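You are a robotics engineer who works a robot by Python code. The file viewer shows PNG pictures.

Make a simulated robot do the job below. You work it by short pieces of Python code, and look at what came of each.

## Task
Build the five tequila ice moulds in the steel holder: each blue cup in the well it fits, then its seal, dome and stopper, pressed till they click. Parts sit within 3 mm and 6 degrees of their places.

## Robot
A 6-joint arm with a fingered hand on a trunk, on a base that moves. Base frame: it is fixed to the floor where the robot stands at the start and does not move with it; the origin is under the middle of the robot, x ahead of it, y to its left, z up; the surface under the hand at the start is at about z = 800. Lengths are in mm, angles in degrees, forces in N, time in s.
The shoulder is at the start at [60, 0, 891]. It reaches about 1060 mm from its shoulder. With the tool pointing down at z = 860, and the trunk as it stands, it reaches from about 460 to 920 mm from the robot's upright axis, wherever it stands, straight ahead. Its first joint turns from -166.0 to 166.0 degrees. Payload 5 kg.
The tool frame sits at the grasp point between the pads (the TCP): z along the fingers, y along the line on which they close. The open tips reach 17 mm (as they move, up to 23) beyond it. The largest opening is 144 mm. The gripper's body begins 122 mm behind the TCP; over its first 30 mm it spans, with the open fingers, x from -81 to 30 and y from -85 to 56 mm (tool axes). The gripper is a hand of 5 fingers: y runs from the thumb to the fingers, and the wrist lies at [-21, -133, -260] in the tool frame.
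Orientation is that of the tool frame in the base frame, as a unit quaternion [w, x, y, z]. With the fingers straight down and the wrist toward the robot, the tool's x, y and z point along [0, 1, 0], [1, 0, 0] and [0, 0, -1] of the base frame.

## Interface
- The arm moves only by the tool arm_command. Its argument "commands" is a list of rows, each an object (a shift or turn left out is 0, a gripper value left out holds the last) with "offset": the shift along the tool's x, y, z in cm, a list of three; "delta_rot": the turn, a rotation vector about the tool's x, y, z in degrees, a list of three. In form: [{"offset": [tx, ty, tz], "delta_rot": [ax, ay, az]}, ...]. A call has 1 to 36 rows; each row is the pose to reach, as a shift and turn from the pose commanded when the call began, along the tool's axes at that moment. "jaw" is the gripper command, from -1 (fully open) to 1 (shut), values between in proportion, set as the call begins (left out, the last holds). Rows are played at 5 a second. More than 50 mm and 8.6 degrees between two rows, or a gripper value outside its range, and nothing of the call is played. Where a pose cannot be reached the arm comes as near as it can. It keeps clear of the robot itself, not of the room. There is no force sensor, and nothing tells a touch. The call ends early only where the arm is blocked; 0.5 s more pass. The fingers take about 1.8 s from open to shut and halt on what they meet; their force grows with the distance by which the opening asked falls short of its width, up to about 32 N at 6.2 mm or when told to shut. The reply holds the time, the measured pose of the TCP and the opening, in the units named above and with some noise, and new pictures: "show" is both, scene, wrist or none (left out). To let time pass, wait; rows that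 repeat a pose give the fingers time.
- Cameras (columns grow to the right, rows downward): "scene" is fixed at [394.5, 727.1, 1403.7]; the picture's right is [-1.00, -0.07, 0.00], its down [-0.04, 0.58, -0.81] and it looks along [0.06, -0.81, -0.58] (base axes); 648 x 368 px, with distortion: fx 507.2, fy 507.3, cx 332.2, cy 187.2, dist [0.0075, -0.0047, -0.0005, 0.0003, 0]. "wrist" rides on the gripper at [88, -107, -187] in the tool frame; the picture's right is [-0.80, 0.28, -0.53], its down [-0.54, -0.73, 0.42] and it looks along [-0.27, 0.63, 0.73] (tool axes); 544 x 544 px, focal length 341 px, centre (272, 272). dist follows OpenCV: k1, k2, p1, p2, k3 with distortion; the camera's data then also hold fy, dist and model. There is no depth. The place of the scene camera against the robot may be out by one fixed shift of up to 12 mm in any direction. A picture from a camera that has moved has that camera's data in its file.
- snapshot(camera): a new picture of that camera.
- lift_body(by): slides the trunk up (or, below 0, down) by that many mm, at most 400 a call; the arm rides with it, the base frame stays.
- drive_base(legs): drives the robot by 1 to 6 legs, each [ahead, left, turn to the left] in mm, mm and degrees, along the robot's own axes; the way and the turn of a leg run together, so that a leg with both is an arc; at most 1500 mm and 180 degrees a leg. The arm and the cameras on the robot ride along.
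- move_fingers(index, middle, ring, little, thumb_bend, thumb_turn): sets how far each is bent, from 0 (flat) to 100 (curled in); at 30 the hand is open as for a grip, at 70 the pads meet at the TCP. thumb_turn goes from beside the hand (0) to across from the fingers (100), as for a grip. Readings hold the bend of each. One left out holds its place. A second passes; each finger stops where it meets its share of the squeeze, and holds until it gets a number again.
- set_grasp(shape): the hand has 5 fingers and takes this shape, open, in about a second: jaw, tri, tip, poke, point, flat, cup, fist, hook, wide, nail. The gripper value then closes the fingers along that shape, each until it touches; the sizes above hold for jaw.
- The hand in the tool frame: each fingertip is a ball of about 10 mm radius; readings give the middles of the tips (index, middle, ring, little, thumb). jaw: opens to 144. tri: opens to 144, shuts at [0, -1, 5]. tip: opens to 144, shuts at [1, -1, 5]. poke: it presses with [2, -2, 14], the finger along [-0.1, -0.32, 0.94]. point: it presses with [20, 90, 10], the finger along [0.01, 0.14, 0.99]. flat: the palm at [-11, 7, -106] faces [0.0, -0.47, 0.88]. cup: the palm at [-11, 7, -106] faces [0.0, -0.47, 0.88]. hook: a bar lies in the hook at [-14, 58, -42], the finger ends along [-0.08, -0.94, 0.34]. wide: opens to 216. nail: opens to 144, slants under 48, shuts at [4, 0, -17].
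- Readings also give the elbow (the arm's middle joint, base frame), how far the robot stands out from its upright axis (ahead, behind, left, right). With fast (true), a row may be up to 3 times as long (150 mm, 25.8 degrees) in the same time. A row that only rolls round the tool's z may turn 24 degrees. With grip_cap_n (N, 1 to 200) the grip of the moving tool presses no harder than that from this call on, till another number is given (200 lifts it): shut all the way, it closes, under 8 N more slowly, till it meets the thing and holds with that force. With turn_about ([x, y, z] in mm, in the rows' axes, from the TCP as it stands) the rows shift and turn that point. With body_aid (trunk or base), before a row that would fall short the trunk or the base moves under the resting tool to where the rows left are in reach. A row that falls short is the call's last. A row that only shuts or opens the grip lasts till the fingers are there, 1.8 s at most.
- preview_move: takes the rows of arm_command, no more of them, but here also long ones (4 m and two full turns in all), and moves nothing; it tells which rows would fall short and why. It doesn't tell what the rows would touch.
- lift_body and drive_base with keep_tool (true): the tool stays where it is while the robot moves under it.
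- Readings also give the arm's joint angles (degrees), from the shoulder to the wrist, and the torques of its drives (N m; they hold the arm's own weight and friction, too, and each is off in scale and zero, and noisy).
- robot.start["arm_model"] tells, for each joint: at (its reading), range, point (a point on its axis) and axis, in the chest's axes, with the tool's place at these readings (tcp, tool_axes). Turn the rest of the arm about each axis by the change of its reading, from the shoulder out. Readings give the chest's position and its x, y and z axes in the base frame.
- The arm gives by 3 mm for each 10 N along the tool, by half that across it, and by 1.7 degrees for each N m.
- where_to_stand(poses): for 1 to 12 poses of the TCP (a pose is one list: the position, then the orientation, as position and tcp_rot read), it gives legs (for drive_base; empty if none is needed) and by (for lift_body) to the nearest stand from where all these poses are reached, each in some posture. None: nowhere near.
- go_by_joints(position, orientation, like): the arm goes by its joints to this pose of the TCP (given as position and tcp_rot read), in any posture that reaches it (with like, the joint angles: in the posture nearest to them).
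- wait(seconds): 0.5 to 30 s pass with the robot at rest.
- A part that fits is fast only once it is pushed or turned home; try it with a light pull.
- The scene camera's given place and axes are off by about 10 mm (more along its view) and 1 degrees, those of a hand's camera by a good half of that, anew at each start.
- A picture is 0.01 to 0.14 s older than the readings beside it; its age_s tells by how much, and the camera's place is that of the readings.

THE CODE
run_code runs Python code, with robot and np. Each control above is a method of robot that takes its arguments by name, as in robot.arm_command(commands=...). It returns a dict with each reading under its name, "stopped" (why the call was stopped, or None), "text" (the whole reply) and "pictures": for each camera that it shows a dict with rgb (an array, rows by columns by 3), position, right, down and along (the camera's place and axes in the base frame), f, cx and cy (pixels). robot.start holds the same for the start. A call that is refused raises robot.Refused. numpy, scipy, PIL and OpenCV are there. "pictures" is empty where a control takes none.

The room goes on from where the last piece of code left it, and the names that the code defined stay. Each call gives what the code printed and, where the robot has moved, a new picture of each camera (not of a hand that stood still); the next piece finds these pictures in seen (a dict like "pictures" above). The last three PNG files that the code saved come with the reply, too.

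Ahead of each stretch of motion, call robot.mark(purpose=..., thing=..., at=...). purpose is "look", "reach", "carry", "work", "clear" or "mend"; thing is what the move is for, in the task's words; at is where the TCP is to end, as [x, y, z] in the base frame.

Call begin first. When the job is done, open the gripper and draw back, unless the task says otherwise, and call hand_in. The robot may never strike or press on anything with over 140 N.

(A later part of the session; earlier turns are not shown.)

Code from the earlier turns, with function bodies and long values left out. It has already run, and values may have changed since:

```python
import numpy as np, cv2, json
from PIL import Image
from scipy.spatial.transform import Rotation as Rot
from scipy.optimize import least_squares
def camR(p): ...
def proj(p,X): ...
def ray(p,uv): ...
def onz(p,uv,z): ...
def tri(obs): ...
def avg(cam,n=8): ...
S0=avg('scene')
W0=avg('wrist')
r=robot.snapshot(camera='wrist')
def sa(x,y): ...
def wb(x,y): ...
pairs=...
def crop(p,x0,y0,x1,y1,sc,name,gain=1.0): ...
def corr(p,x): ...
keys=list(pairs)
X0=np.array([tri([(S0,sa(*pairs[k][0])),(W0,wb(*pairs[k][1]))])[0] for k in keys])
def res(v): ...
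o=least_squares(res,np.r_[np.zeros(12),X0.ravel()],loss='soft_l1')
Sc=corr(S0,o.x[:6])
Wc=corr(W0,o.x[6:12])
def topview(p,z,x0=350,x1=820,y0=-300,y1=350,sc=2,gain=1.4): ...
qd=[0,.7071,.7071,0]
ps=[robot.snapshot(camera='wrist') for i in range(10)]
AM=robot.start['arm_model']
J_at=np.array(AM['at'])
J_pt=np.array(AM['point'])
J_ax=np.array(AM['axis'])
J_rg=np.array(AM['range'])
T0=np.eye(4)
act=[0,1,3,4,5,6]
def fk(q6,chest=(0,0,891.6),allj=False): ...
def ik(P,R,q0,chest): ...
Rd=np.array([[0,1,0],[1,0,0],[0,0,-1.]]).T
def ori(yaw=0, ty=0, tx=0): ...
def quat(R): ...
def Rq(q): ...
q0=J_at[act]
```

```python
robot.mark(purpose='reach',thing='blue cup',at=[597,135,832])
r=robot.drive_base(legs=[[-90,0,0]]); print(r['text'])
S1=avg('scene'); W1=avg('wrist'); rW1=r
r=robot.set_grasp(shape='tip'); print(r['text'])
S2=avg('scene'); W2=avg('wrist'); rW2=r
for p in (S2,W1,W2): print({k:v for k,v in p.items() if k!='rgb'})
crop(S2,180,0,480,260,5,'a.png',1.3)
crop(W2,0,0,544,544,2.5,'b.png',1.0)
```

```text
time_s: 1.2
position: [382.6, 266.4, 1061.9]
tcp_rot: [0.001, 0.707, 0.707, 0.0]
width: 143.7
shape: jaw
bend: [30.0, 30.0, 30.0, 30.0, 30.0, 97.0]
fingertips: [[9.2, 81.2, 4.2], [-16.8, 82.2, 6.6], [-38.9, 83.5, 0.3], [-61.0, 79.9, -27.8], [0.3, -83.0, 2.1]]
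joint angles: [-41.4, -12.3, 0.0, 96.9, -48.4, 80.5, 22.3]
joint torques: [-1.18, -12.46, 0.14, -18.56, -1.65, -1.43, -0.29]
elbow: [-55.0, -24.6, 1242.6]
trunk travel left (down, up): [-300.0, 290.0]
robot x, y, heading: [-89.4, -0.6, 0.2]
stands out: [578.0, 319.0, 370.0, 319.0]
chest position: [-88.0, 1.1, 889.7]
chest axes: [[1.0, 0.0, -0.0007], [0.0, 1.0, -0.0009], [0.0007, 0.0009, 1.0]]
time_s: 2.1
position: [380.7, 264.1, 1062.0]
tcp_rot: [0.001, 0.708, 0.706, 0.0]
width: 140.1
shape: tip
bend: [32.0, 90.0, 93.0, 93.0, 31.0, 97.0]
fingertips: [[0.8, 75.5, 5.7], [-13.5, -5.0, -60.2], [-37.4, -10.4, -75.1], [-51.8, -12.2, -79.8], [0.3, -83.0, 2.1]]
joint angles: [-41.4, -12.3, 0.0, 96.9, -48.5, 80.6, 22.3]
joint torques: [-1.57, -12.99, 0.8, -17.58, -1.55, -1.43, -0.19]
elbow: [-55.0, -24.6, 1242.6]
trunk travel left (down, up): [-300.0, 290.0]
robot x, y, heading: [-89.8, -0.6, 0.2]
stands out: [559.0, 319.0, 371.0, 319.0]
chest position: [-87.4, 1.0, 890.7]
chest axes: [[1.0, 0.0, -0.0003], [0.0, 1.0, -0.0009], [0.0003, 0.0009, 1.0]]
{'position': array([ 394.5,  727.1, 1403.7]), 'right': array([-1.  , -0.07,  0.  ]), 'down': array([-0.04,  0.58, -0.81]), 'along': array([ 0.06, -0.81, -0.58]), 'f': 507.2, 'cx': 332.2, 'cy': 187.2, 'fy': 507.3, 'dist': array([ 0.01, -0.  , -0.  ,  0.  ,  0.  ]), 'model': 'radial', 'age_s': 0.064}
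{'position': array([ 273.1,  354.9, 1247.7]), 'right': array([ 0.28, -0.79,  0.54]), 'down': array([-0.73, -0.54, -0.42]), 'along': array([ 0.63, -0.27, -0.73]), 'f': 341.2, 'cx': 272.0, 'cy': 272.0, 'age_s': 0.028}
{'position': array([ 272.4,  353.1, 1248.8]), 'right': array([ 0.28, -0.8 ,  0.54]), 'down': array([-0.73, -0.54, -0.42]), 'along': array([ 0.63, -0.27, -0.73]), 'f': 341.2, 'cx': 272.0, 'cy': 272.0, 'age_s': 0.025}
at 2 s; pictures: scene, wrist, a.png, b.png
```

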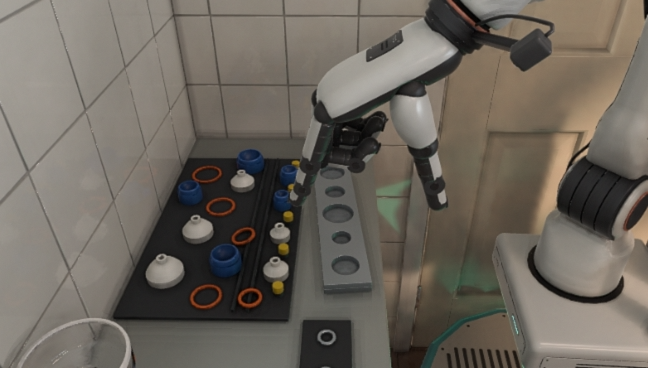

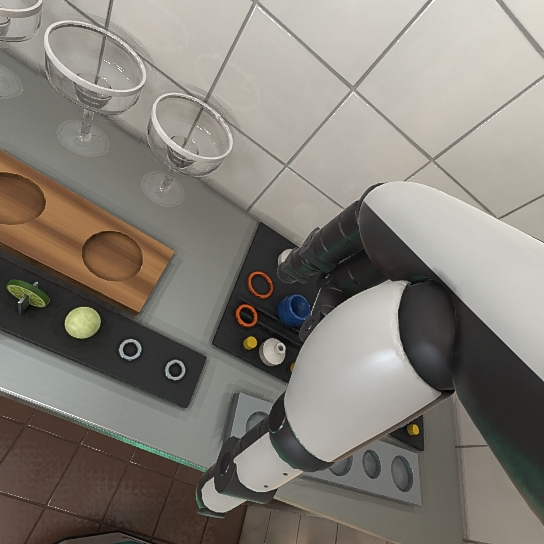

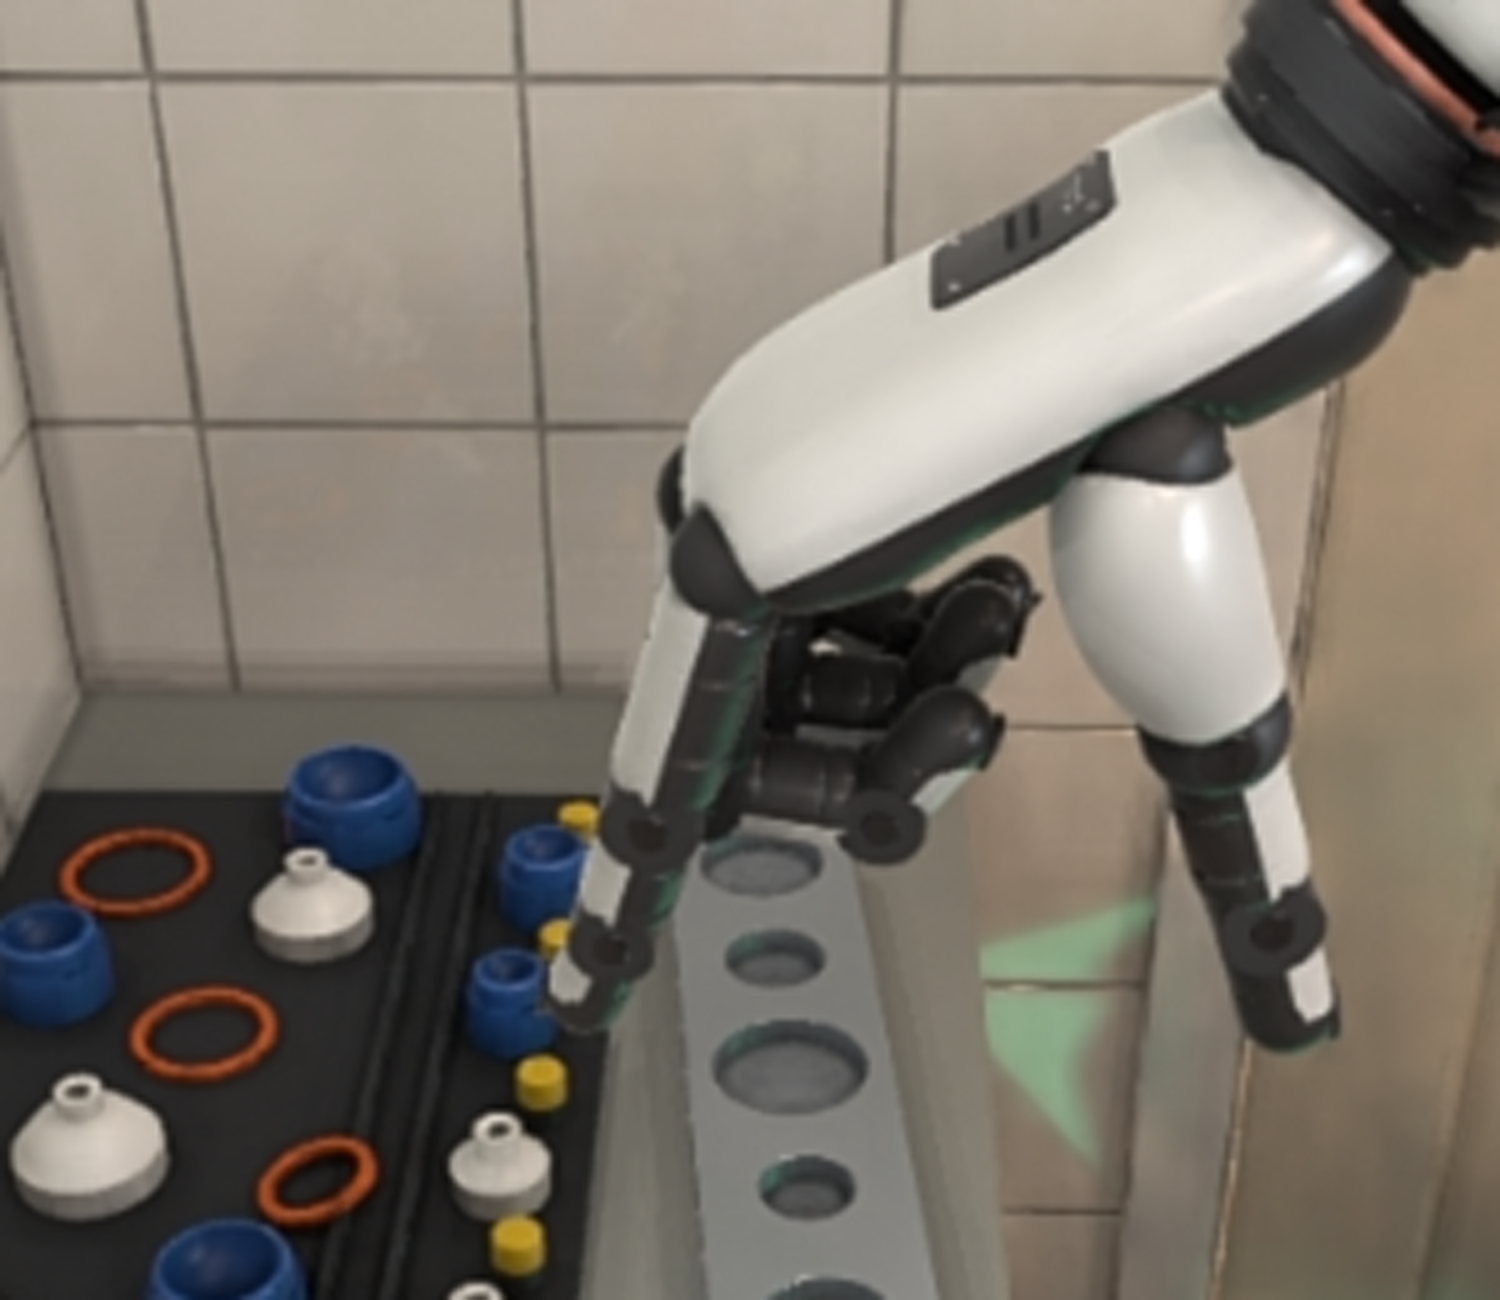

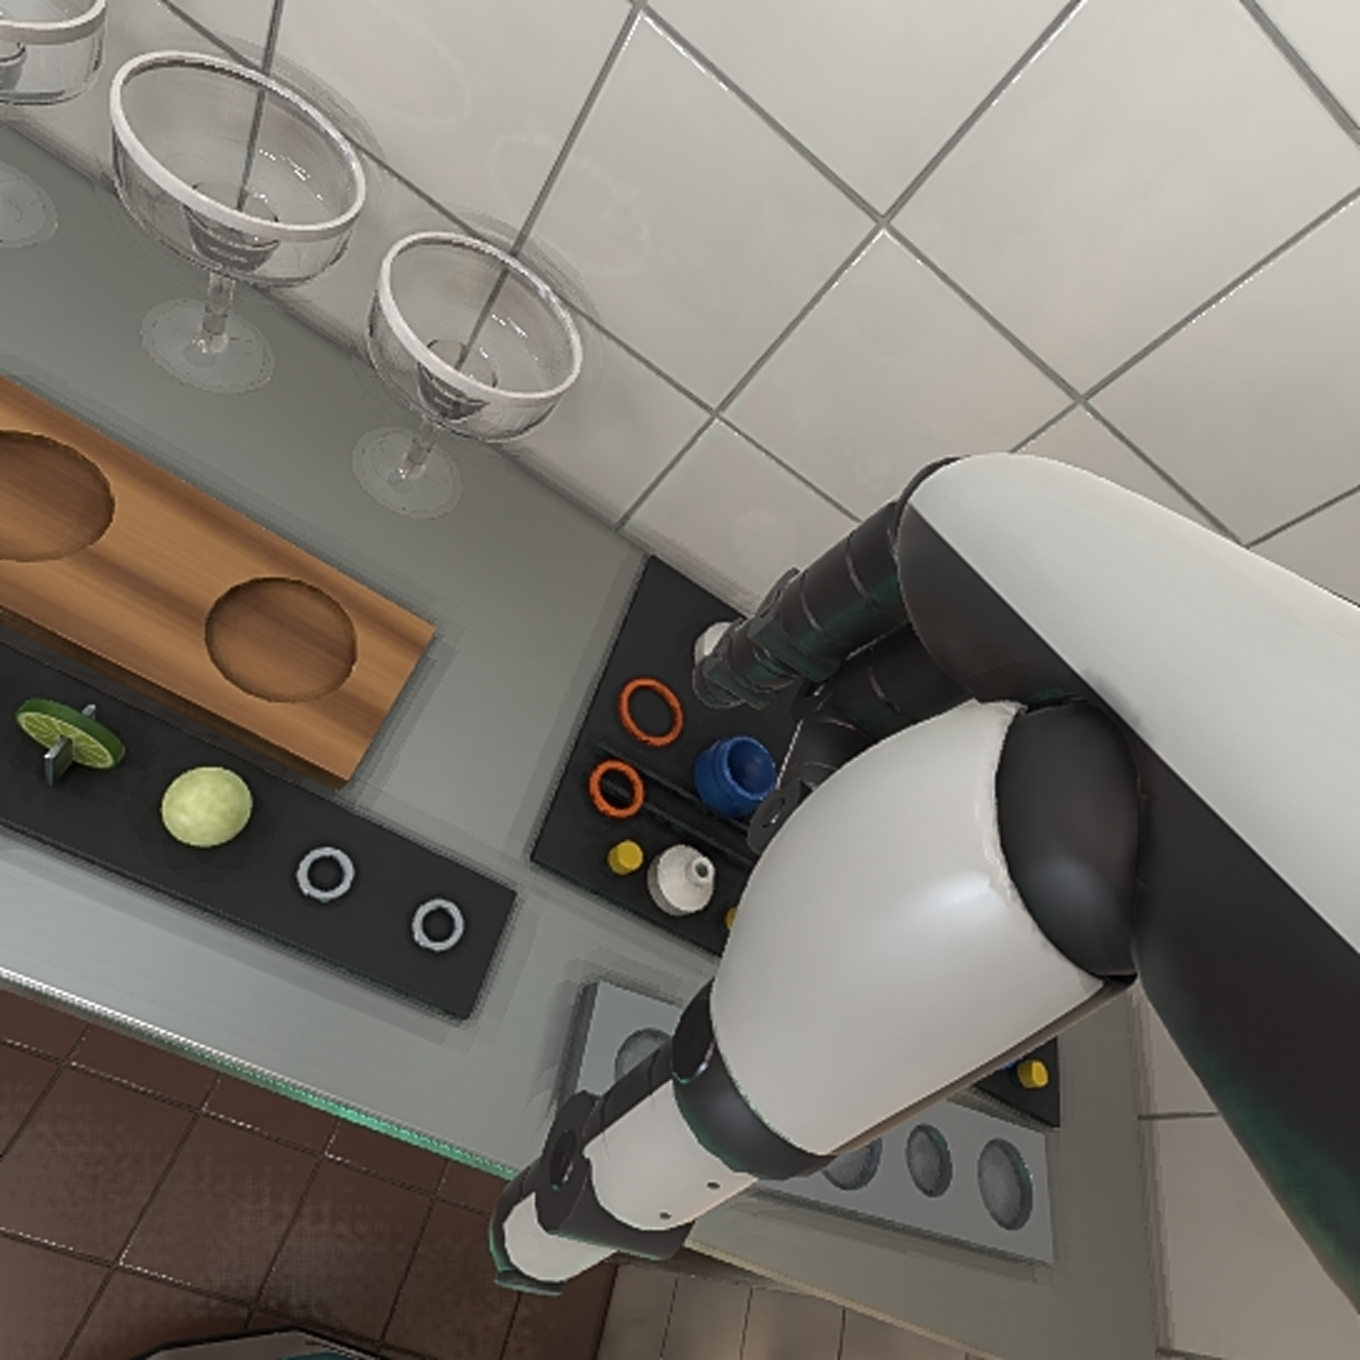

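```python
from scipy.spatial.transform import Slerp
class St: pass
st=St(); st.P=np.array([381.6,265.2,1062.0]); st.R=Rd.copy(); st.log=[]; st.jaw=-1; st.last=rW2
def jw(w): return float(np.clip(1-2*w/144,-1,1))
def send(poses,jaw=None,cap=None,show='wrist',quiet=False,**kw):
    rows=[{'offset':[float(x) for x in st.R.T@(np.array(P,float)-st.P)/10],'delta_rot':[float(x) for x in np.degrees(Rot.from_matrix(st.R.T@R).as_rotvec())]} for P,R in poses]
    a=dict(commands=rows,show=show,**kw)
    if jaw is not None: a['jaw']=float(jaw); st.jaw=jaw
    if cap is not None: a['grip_cap_n']=cap
    r=robot.arm_command(**a)
    st.P=np.array(poses[-1][0],float); st.R=np.array(poses[-1][1]); st.last=r
    d=np.array(r['position'])-st.P; dr=np.degrees(Rot.from_matrix(Rq(r['tcp_rot'])@st.R.T).as_rotvec())
    st.log.append(dict(P=st.P.copy(),R=st.R.copy(),r={k:v for k,v in r.items() if k!='pictures'},cam=({k:v for k,v in r['pictures']['wrist'].items() if k!='rgb'} if 'wrist' in r['pictures'] else None)))
    if not quiet: print('t',r['time_s'],'cmd',st.P,'meas-cmd',d,'rot',dr,'w',r['width'],'stop',r['stopped'],'\n   tips',r['fingertips'][0],r['fingertips'][4],'q',r['joint angles'],'tq',r['joint torques'],'chest',r['chest position'][2])
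    if r['stopped']: print(r['text'])
    return r
def plan(wps,v=40,w=7.0,rad=30,vend=10,vstart=14,acc=12,start=None):
    # wps: list of (P,R); rounded corners, eased speed (mm per row)
    W=[start or (st.P,st.R)]+[(np.array(P,float),R) for P,R in wps]
    pts=np.array([p for p,_ in W]); Rs=Rot.from_matrix([R for _,R in W])
    L=[max(np.linalg.norm(pts[i+1]-pts[i]),np.degrees((Rs[i].inv()*Rs[i+1]).magnitude())*v/w,1e-3) for i in range(len(W)-1)]
    S=np.r_[0,np.cumsum(L)]; sl=Slerp(S,Rs)
    def lin(s): return np.array([np.interp(s,S,pts[:,k]) for k in range(3)])
    def at(s):
        for i in range(1,len(W)-1):
            h=min(rad,L[i-1]*.5,L[i]*.5)
            if abs(s-S[i])<h:
                u=(s-S[i]+h)/(2*h); return (1-u)**2*lin(S[i]-h)+2*u*(1-u)*pts[i]+u*u*lin(S[i]+h)
        return lin(s)
    n=1
    while True:
        sp=np.array([min(v,vstart+acc*k,vend+acc*(n-1-k)) for k in range(n)],float)
        if sp.sum()>=S[-1]: break
        n+=1
    ss=np.minimum(np.cumsum(sp)*S[-1]/sp.sum(),S[-1])
    return [(at(s),sl(s).as_matrix()) for s in ss]
def go(wps,jaw=None,cap=None,show='wrist',**kw):
    ps=plan(wps,**kw)
    assert len(ps)<=36,len(ps)
    return send(ps,jaw,cap,show)
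V=[]
def look(n=6,scene=True):
    w=avg('wrist',n); s=avg('scene',n) if scene else None
    V.append(dict(w=w,s=s,P=st.P.copy(),R=st.R.copy(),r={k:v for k,v in st.last.items() if k!='pictures'})); return len(V)-1
V.append(dict(w=W0,s=S0,P=np.array([469.3,265.5,1061.7]),R=Rd.copy(),r=None))
V.append(dict(w=W1,s=S1,P=st.P.copy(),R=Rd.copy(),r=None))
V.append(dict(w=W2,s=S2,P=st.P.copy(),R=Rd.copy(),r=None))
robot.mark(purpose='reach',thing='blue cup',at=[597,135,832])
go([([490,170,975],ori(0))],jaw=jw(80)); print(look())
go([([596,135,890],ori(0))]); print(look())
crop(V[3]['w'],0,0,544,544,2.5,'a.png',1.0)
crop(V[4]['w'],0,0,544,544,2.5,'b.png',1.0)
crop(V[4]['s'],110,60,410,330,5,'c.png',1.3)
```

```text
t 4.7 cmd [490. 170. 975.] meas-cmd [-2.6 -0.6  1.1] rot [-0.08 -0.08  0.  ] w 78.6 stop None 
   tips [-0.2, 50.5, 6.8] [0.5, -51.1, 3.7] q [-21.0, -6.5, 0.0, 103.3, -32.0, 57.6, 12.7] tq [-1.69, -15.56, 0.25, -19.29, -0.84, -1.45, -0.28] chest 890.7
3
t 6.3 cmd [596. 135. 890.] meas-cmd [ 0.7 -1.7  2.2] rot [0.08 0.24 0.  ] w 78.6 stop None 
   tips [-0.2, 50.5, 6.8] [0.5, -51.1, 3.7] q [-12.9, 9.9, 0.0, 96.9, -24.0, 43.9, 9.0] tq [-2.66, -23.72, 0.75, -18.65, -0.51, -1.58, -0.15] chest 891.8
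4
at 6 s; pictures: scene, wrist, a.png, b.png, c.png
```

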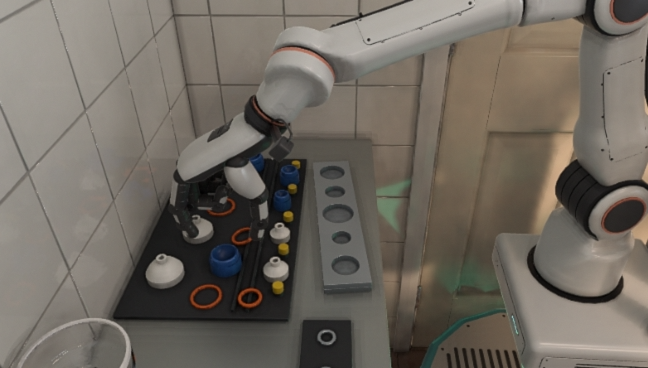

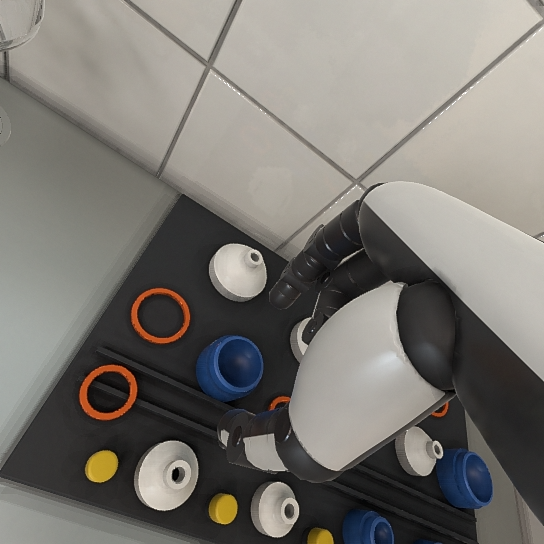

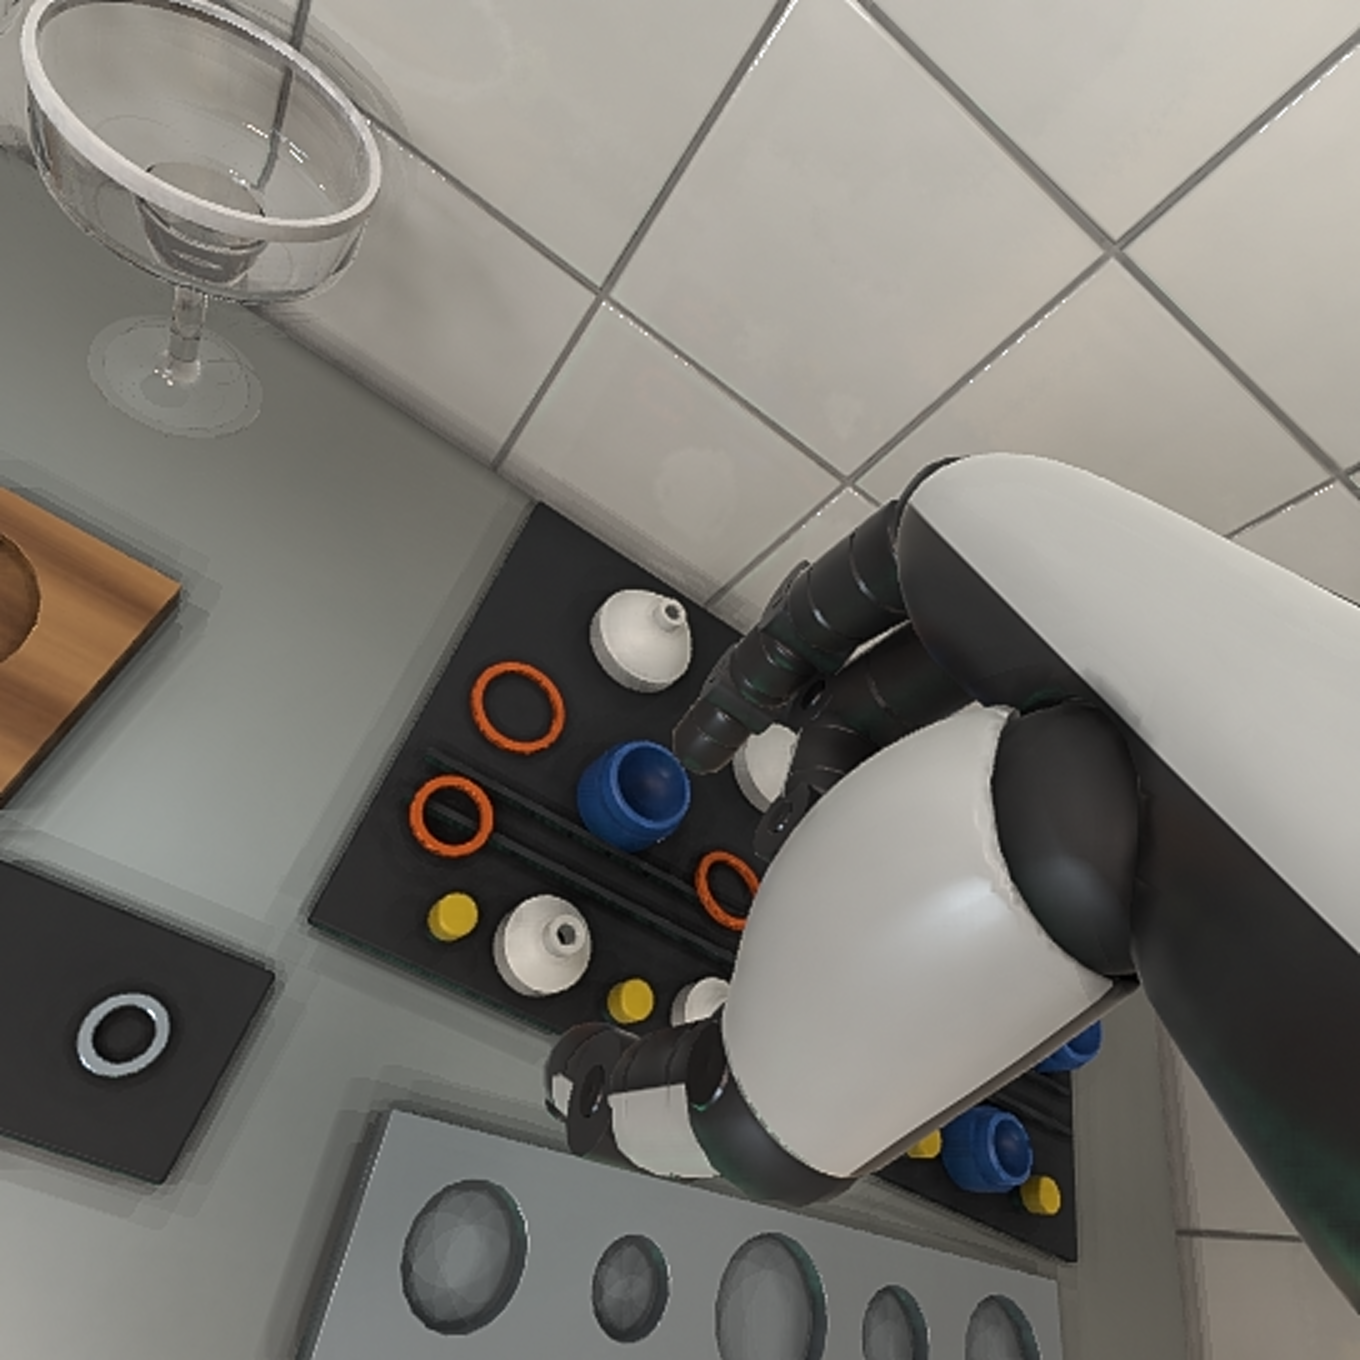

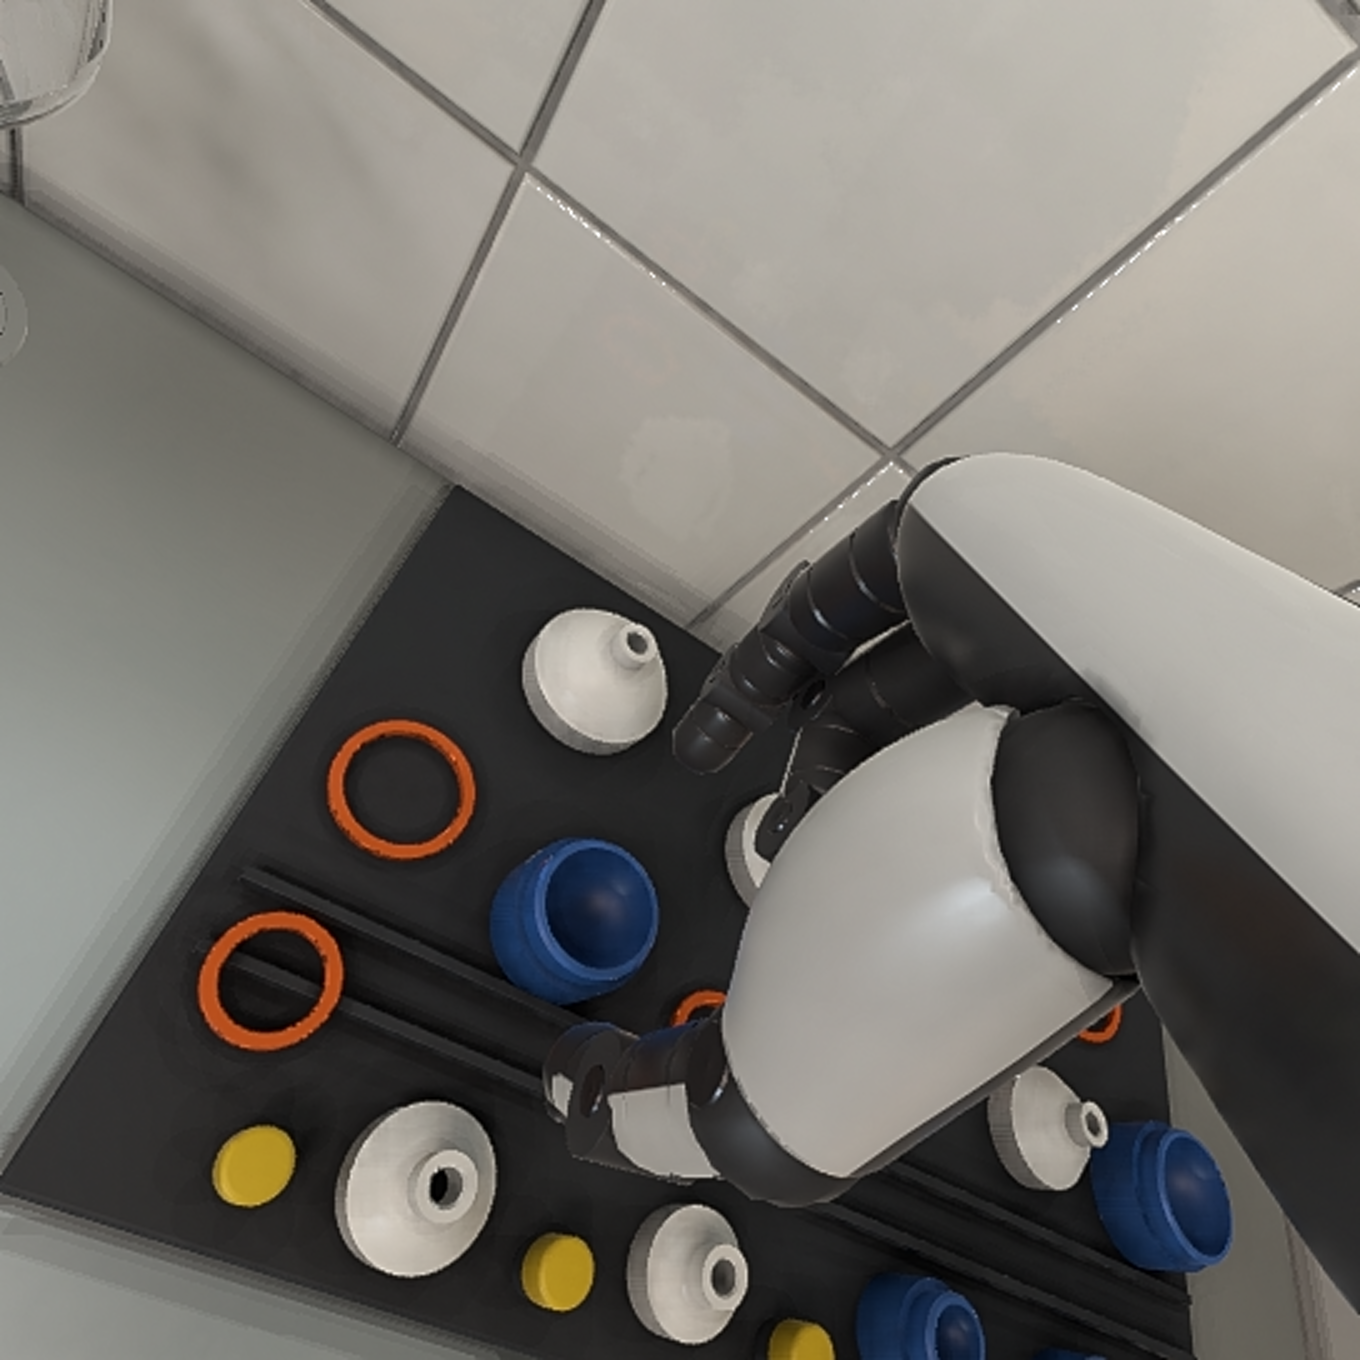

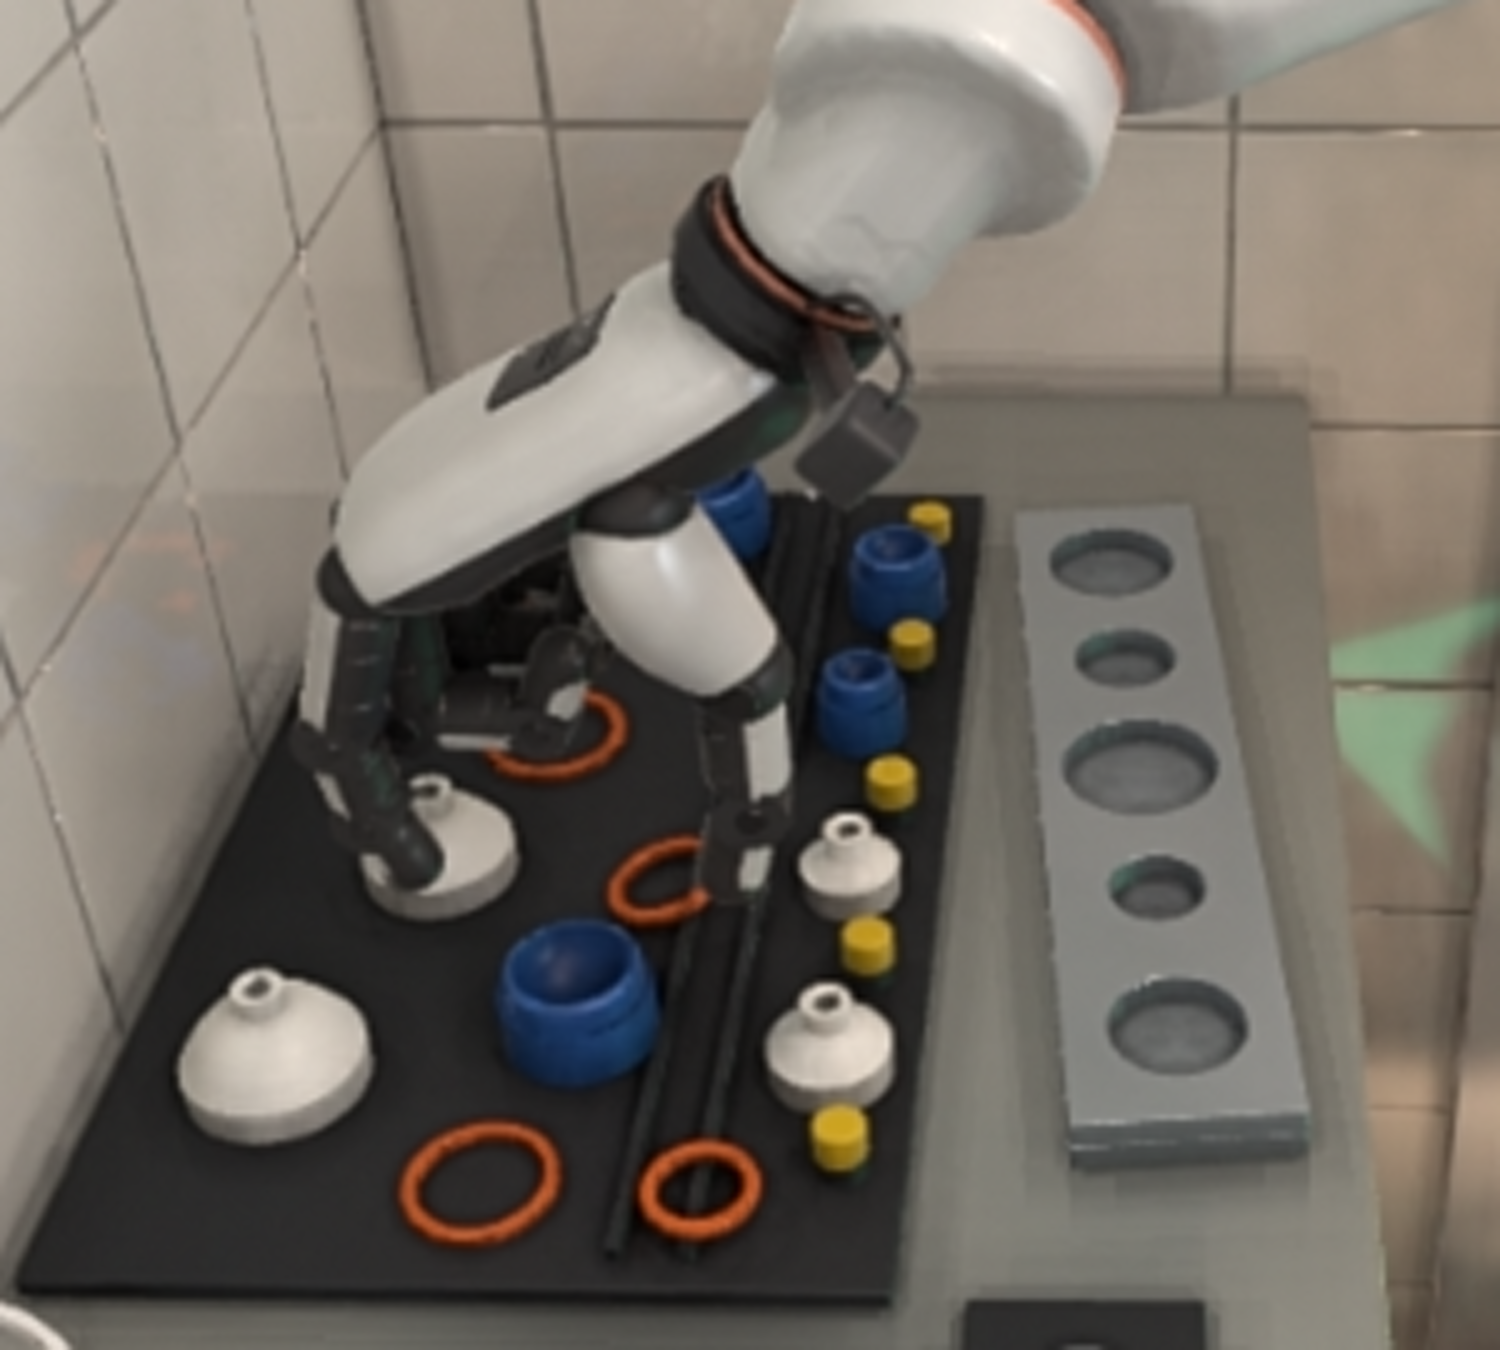

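```python
def tile(items,sc,name,gain=1.3,cols=3,half=45,over=None):
    ims=[]
    for p,(u,v) in items:
        im=np.asarray(p['rgb'],np.float32)*gain
        M=np.array([[1/sc,0,u-half],[0,1/sc,v-half]],np.float32)
        ims.append(np.clip(cv2.warpAffine(im,M,(int(2*half*sc),)*2,flags=cv2.INTER_CUBIC|cv2.WARP_INVERSE_MAP),0,255).astype(np.uint8))
    while len(ims)%cols: ims.append(np.zeros_like(ims[0]))
    Image.fromarray(np.vstack([np.hstack(ims[i:i+cols]) for i in range(0,len(ims),cols)])).save(name)
w4=avg('wrist',24); V[4]['w']['rgb']=w4['rgb']
tile([(w4,(230,368)),(w4,(463,478)),(w4,(160,315)),(w4,(108,392)),(w4,(238,272)),(w4,(418,452))],6,'a.png',gain=1.5,half=42)
w3=V[3]['w']
tile([(w3,(185,502)),(w3,(253,515)),(w3,(308,515)),(w3,(405,465)),(w3,(395,520)),(W0,(385,470))],7,'b.png',gain=1.5,half=36)
s4=avg('scene',24); V[4]['s']['rgb']=s4['rgb']
tile([(s4,(225,260)),(s4,(277,277)),(s4,(285,205)),(s4,(345,275)),(s4,(165,272)),(S2,(243,237))],10,'c.png',gain=1.6,half=25)
```

```text
at 6 s; pictures: a.png, b.png, c.png
```

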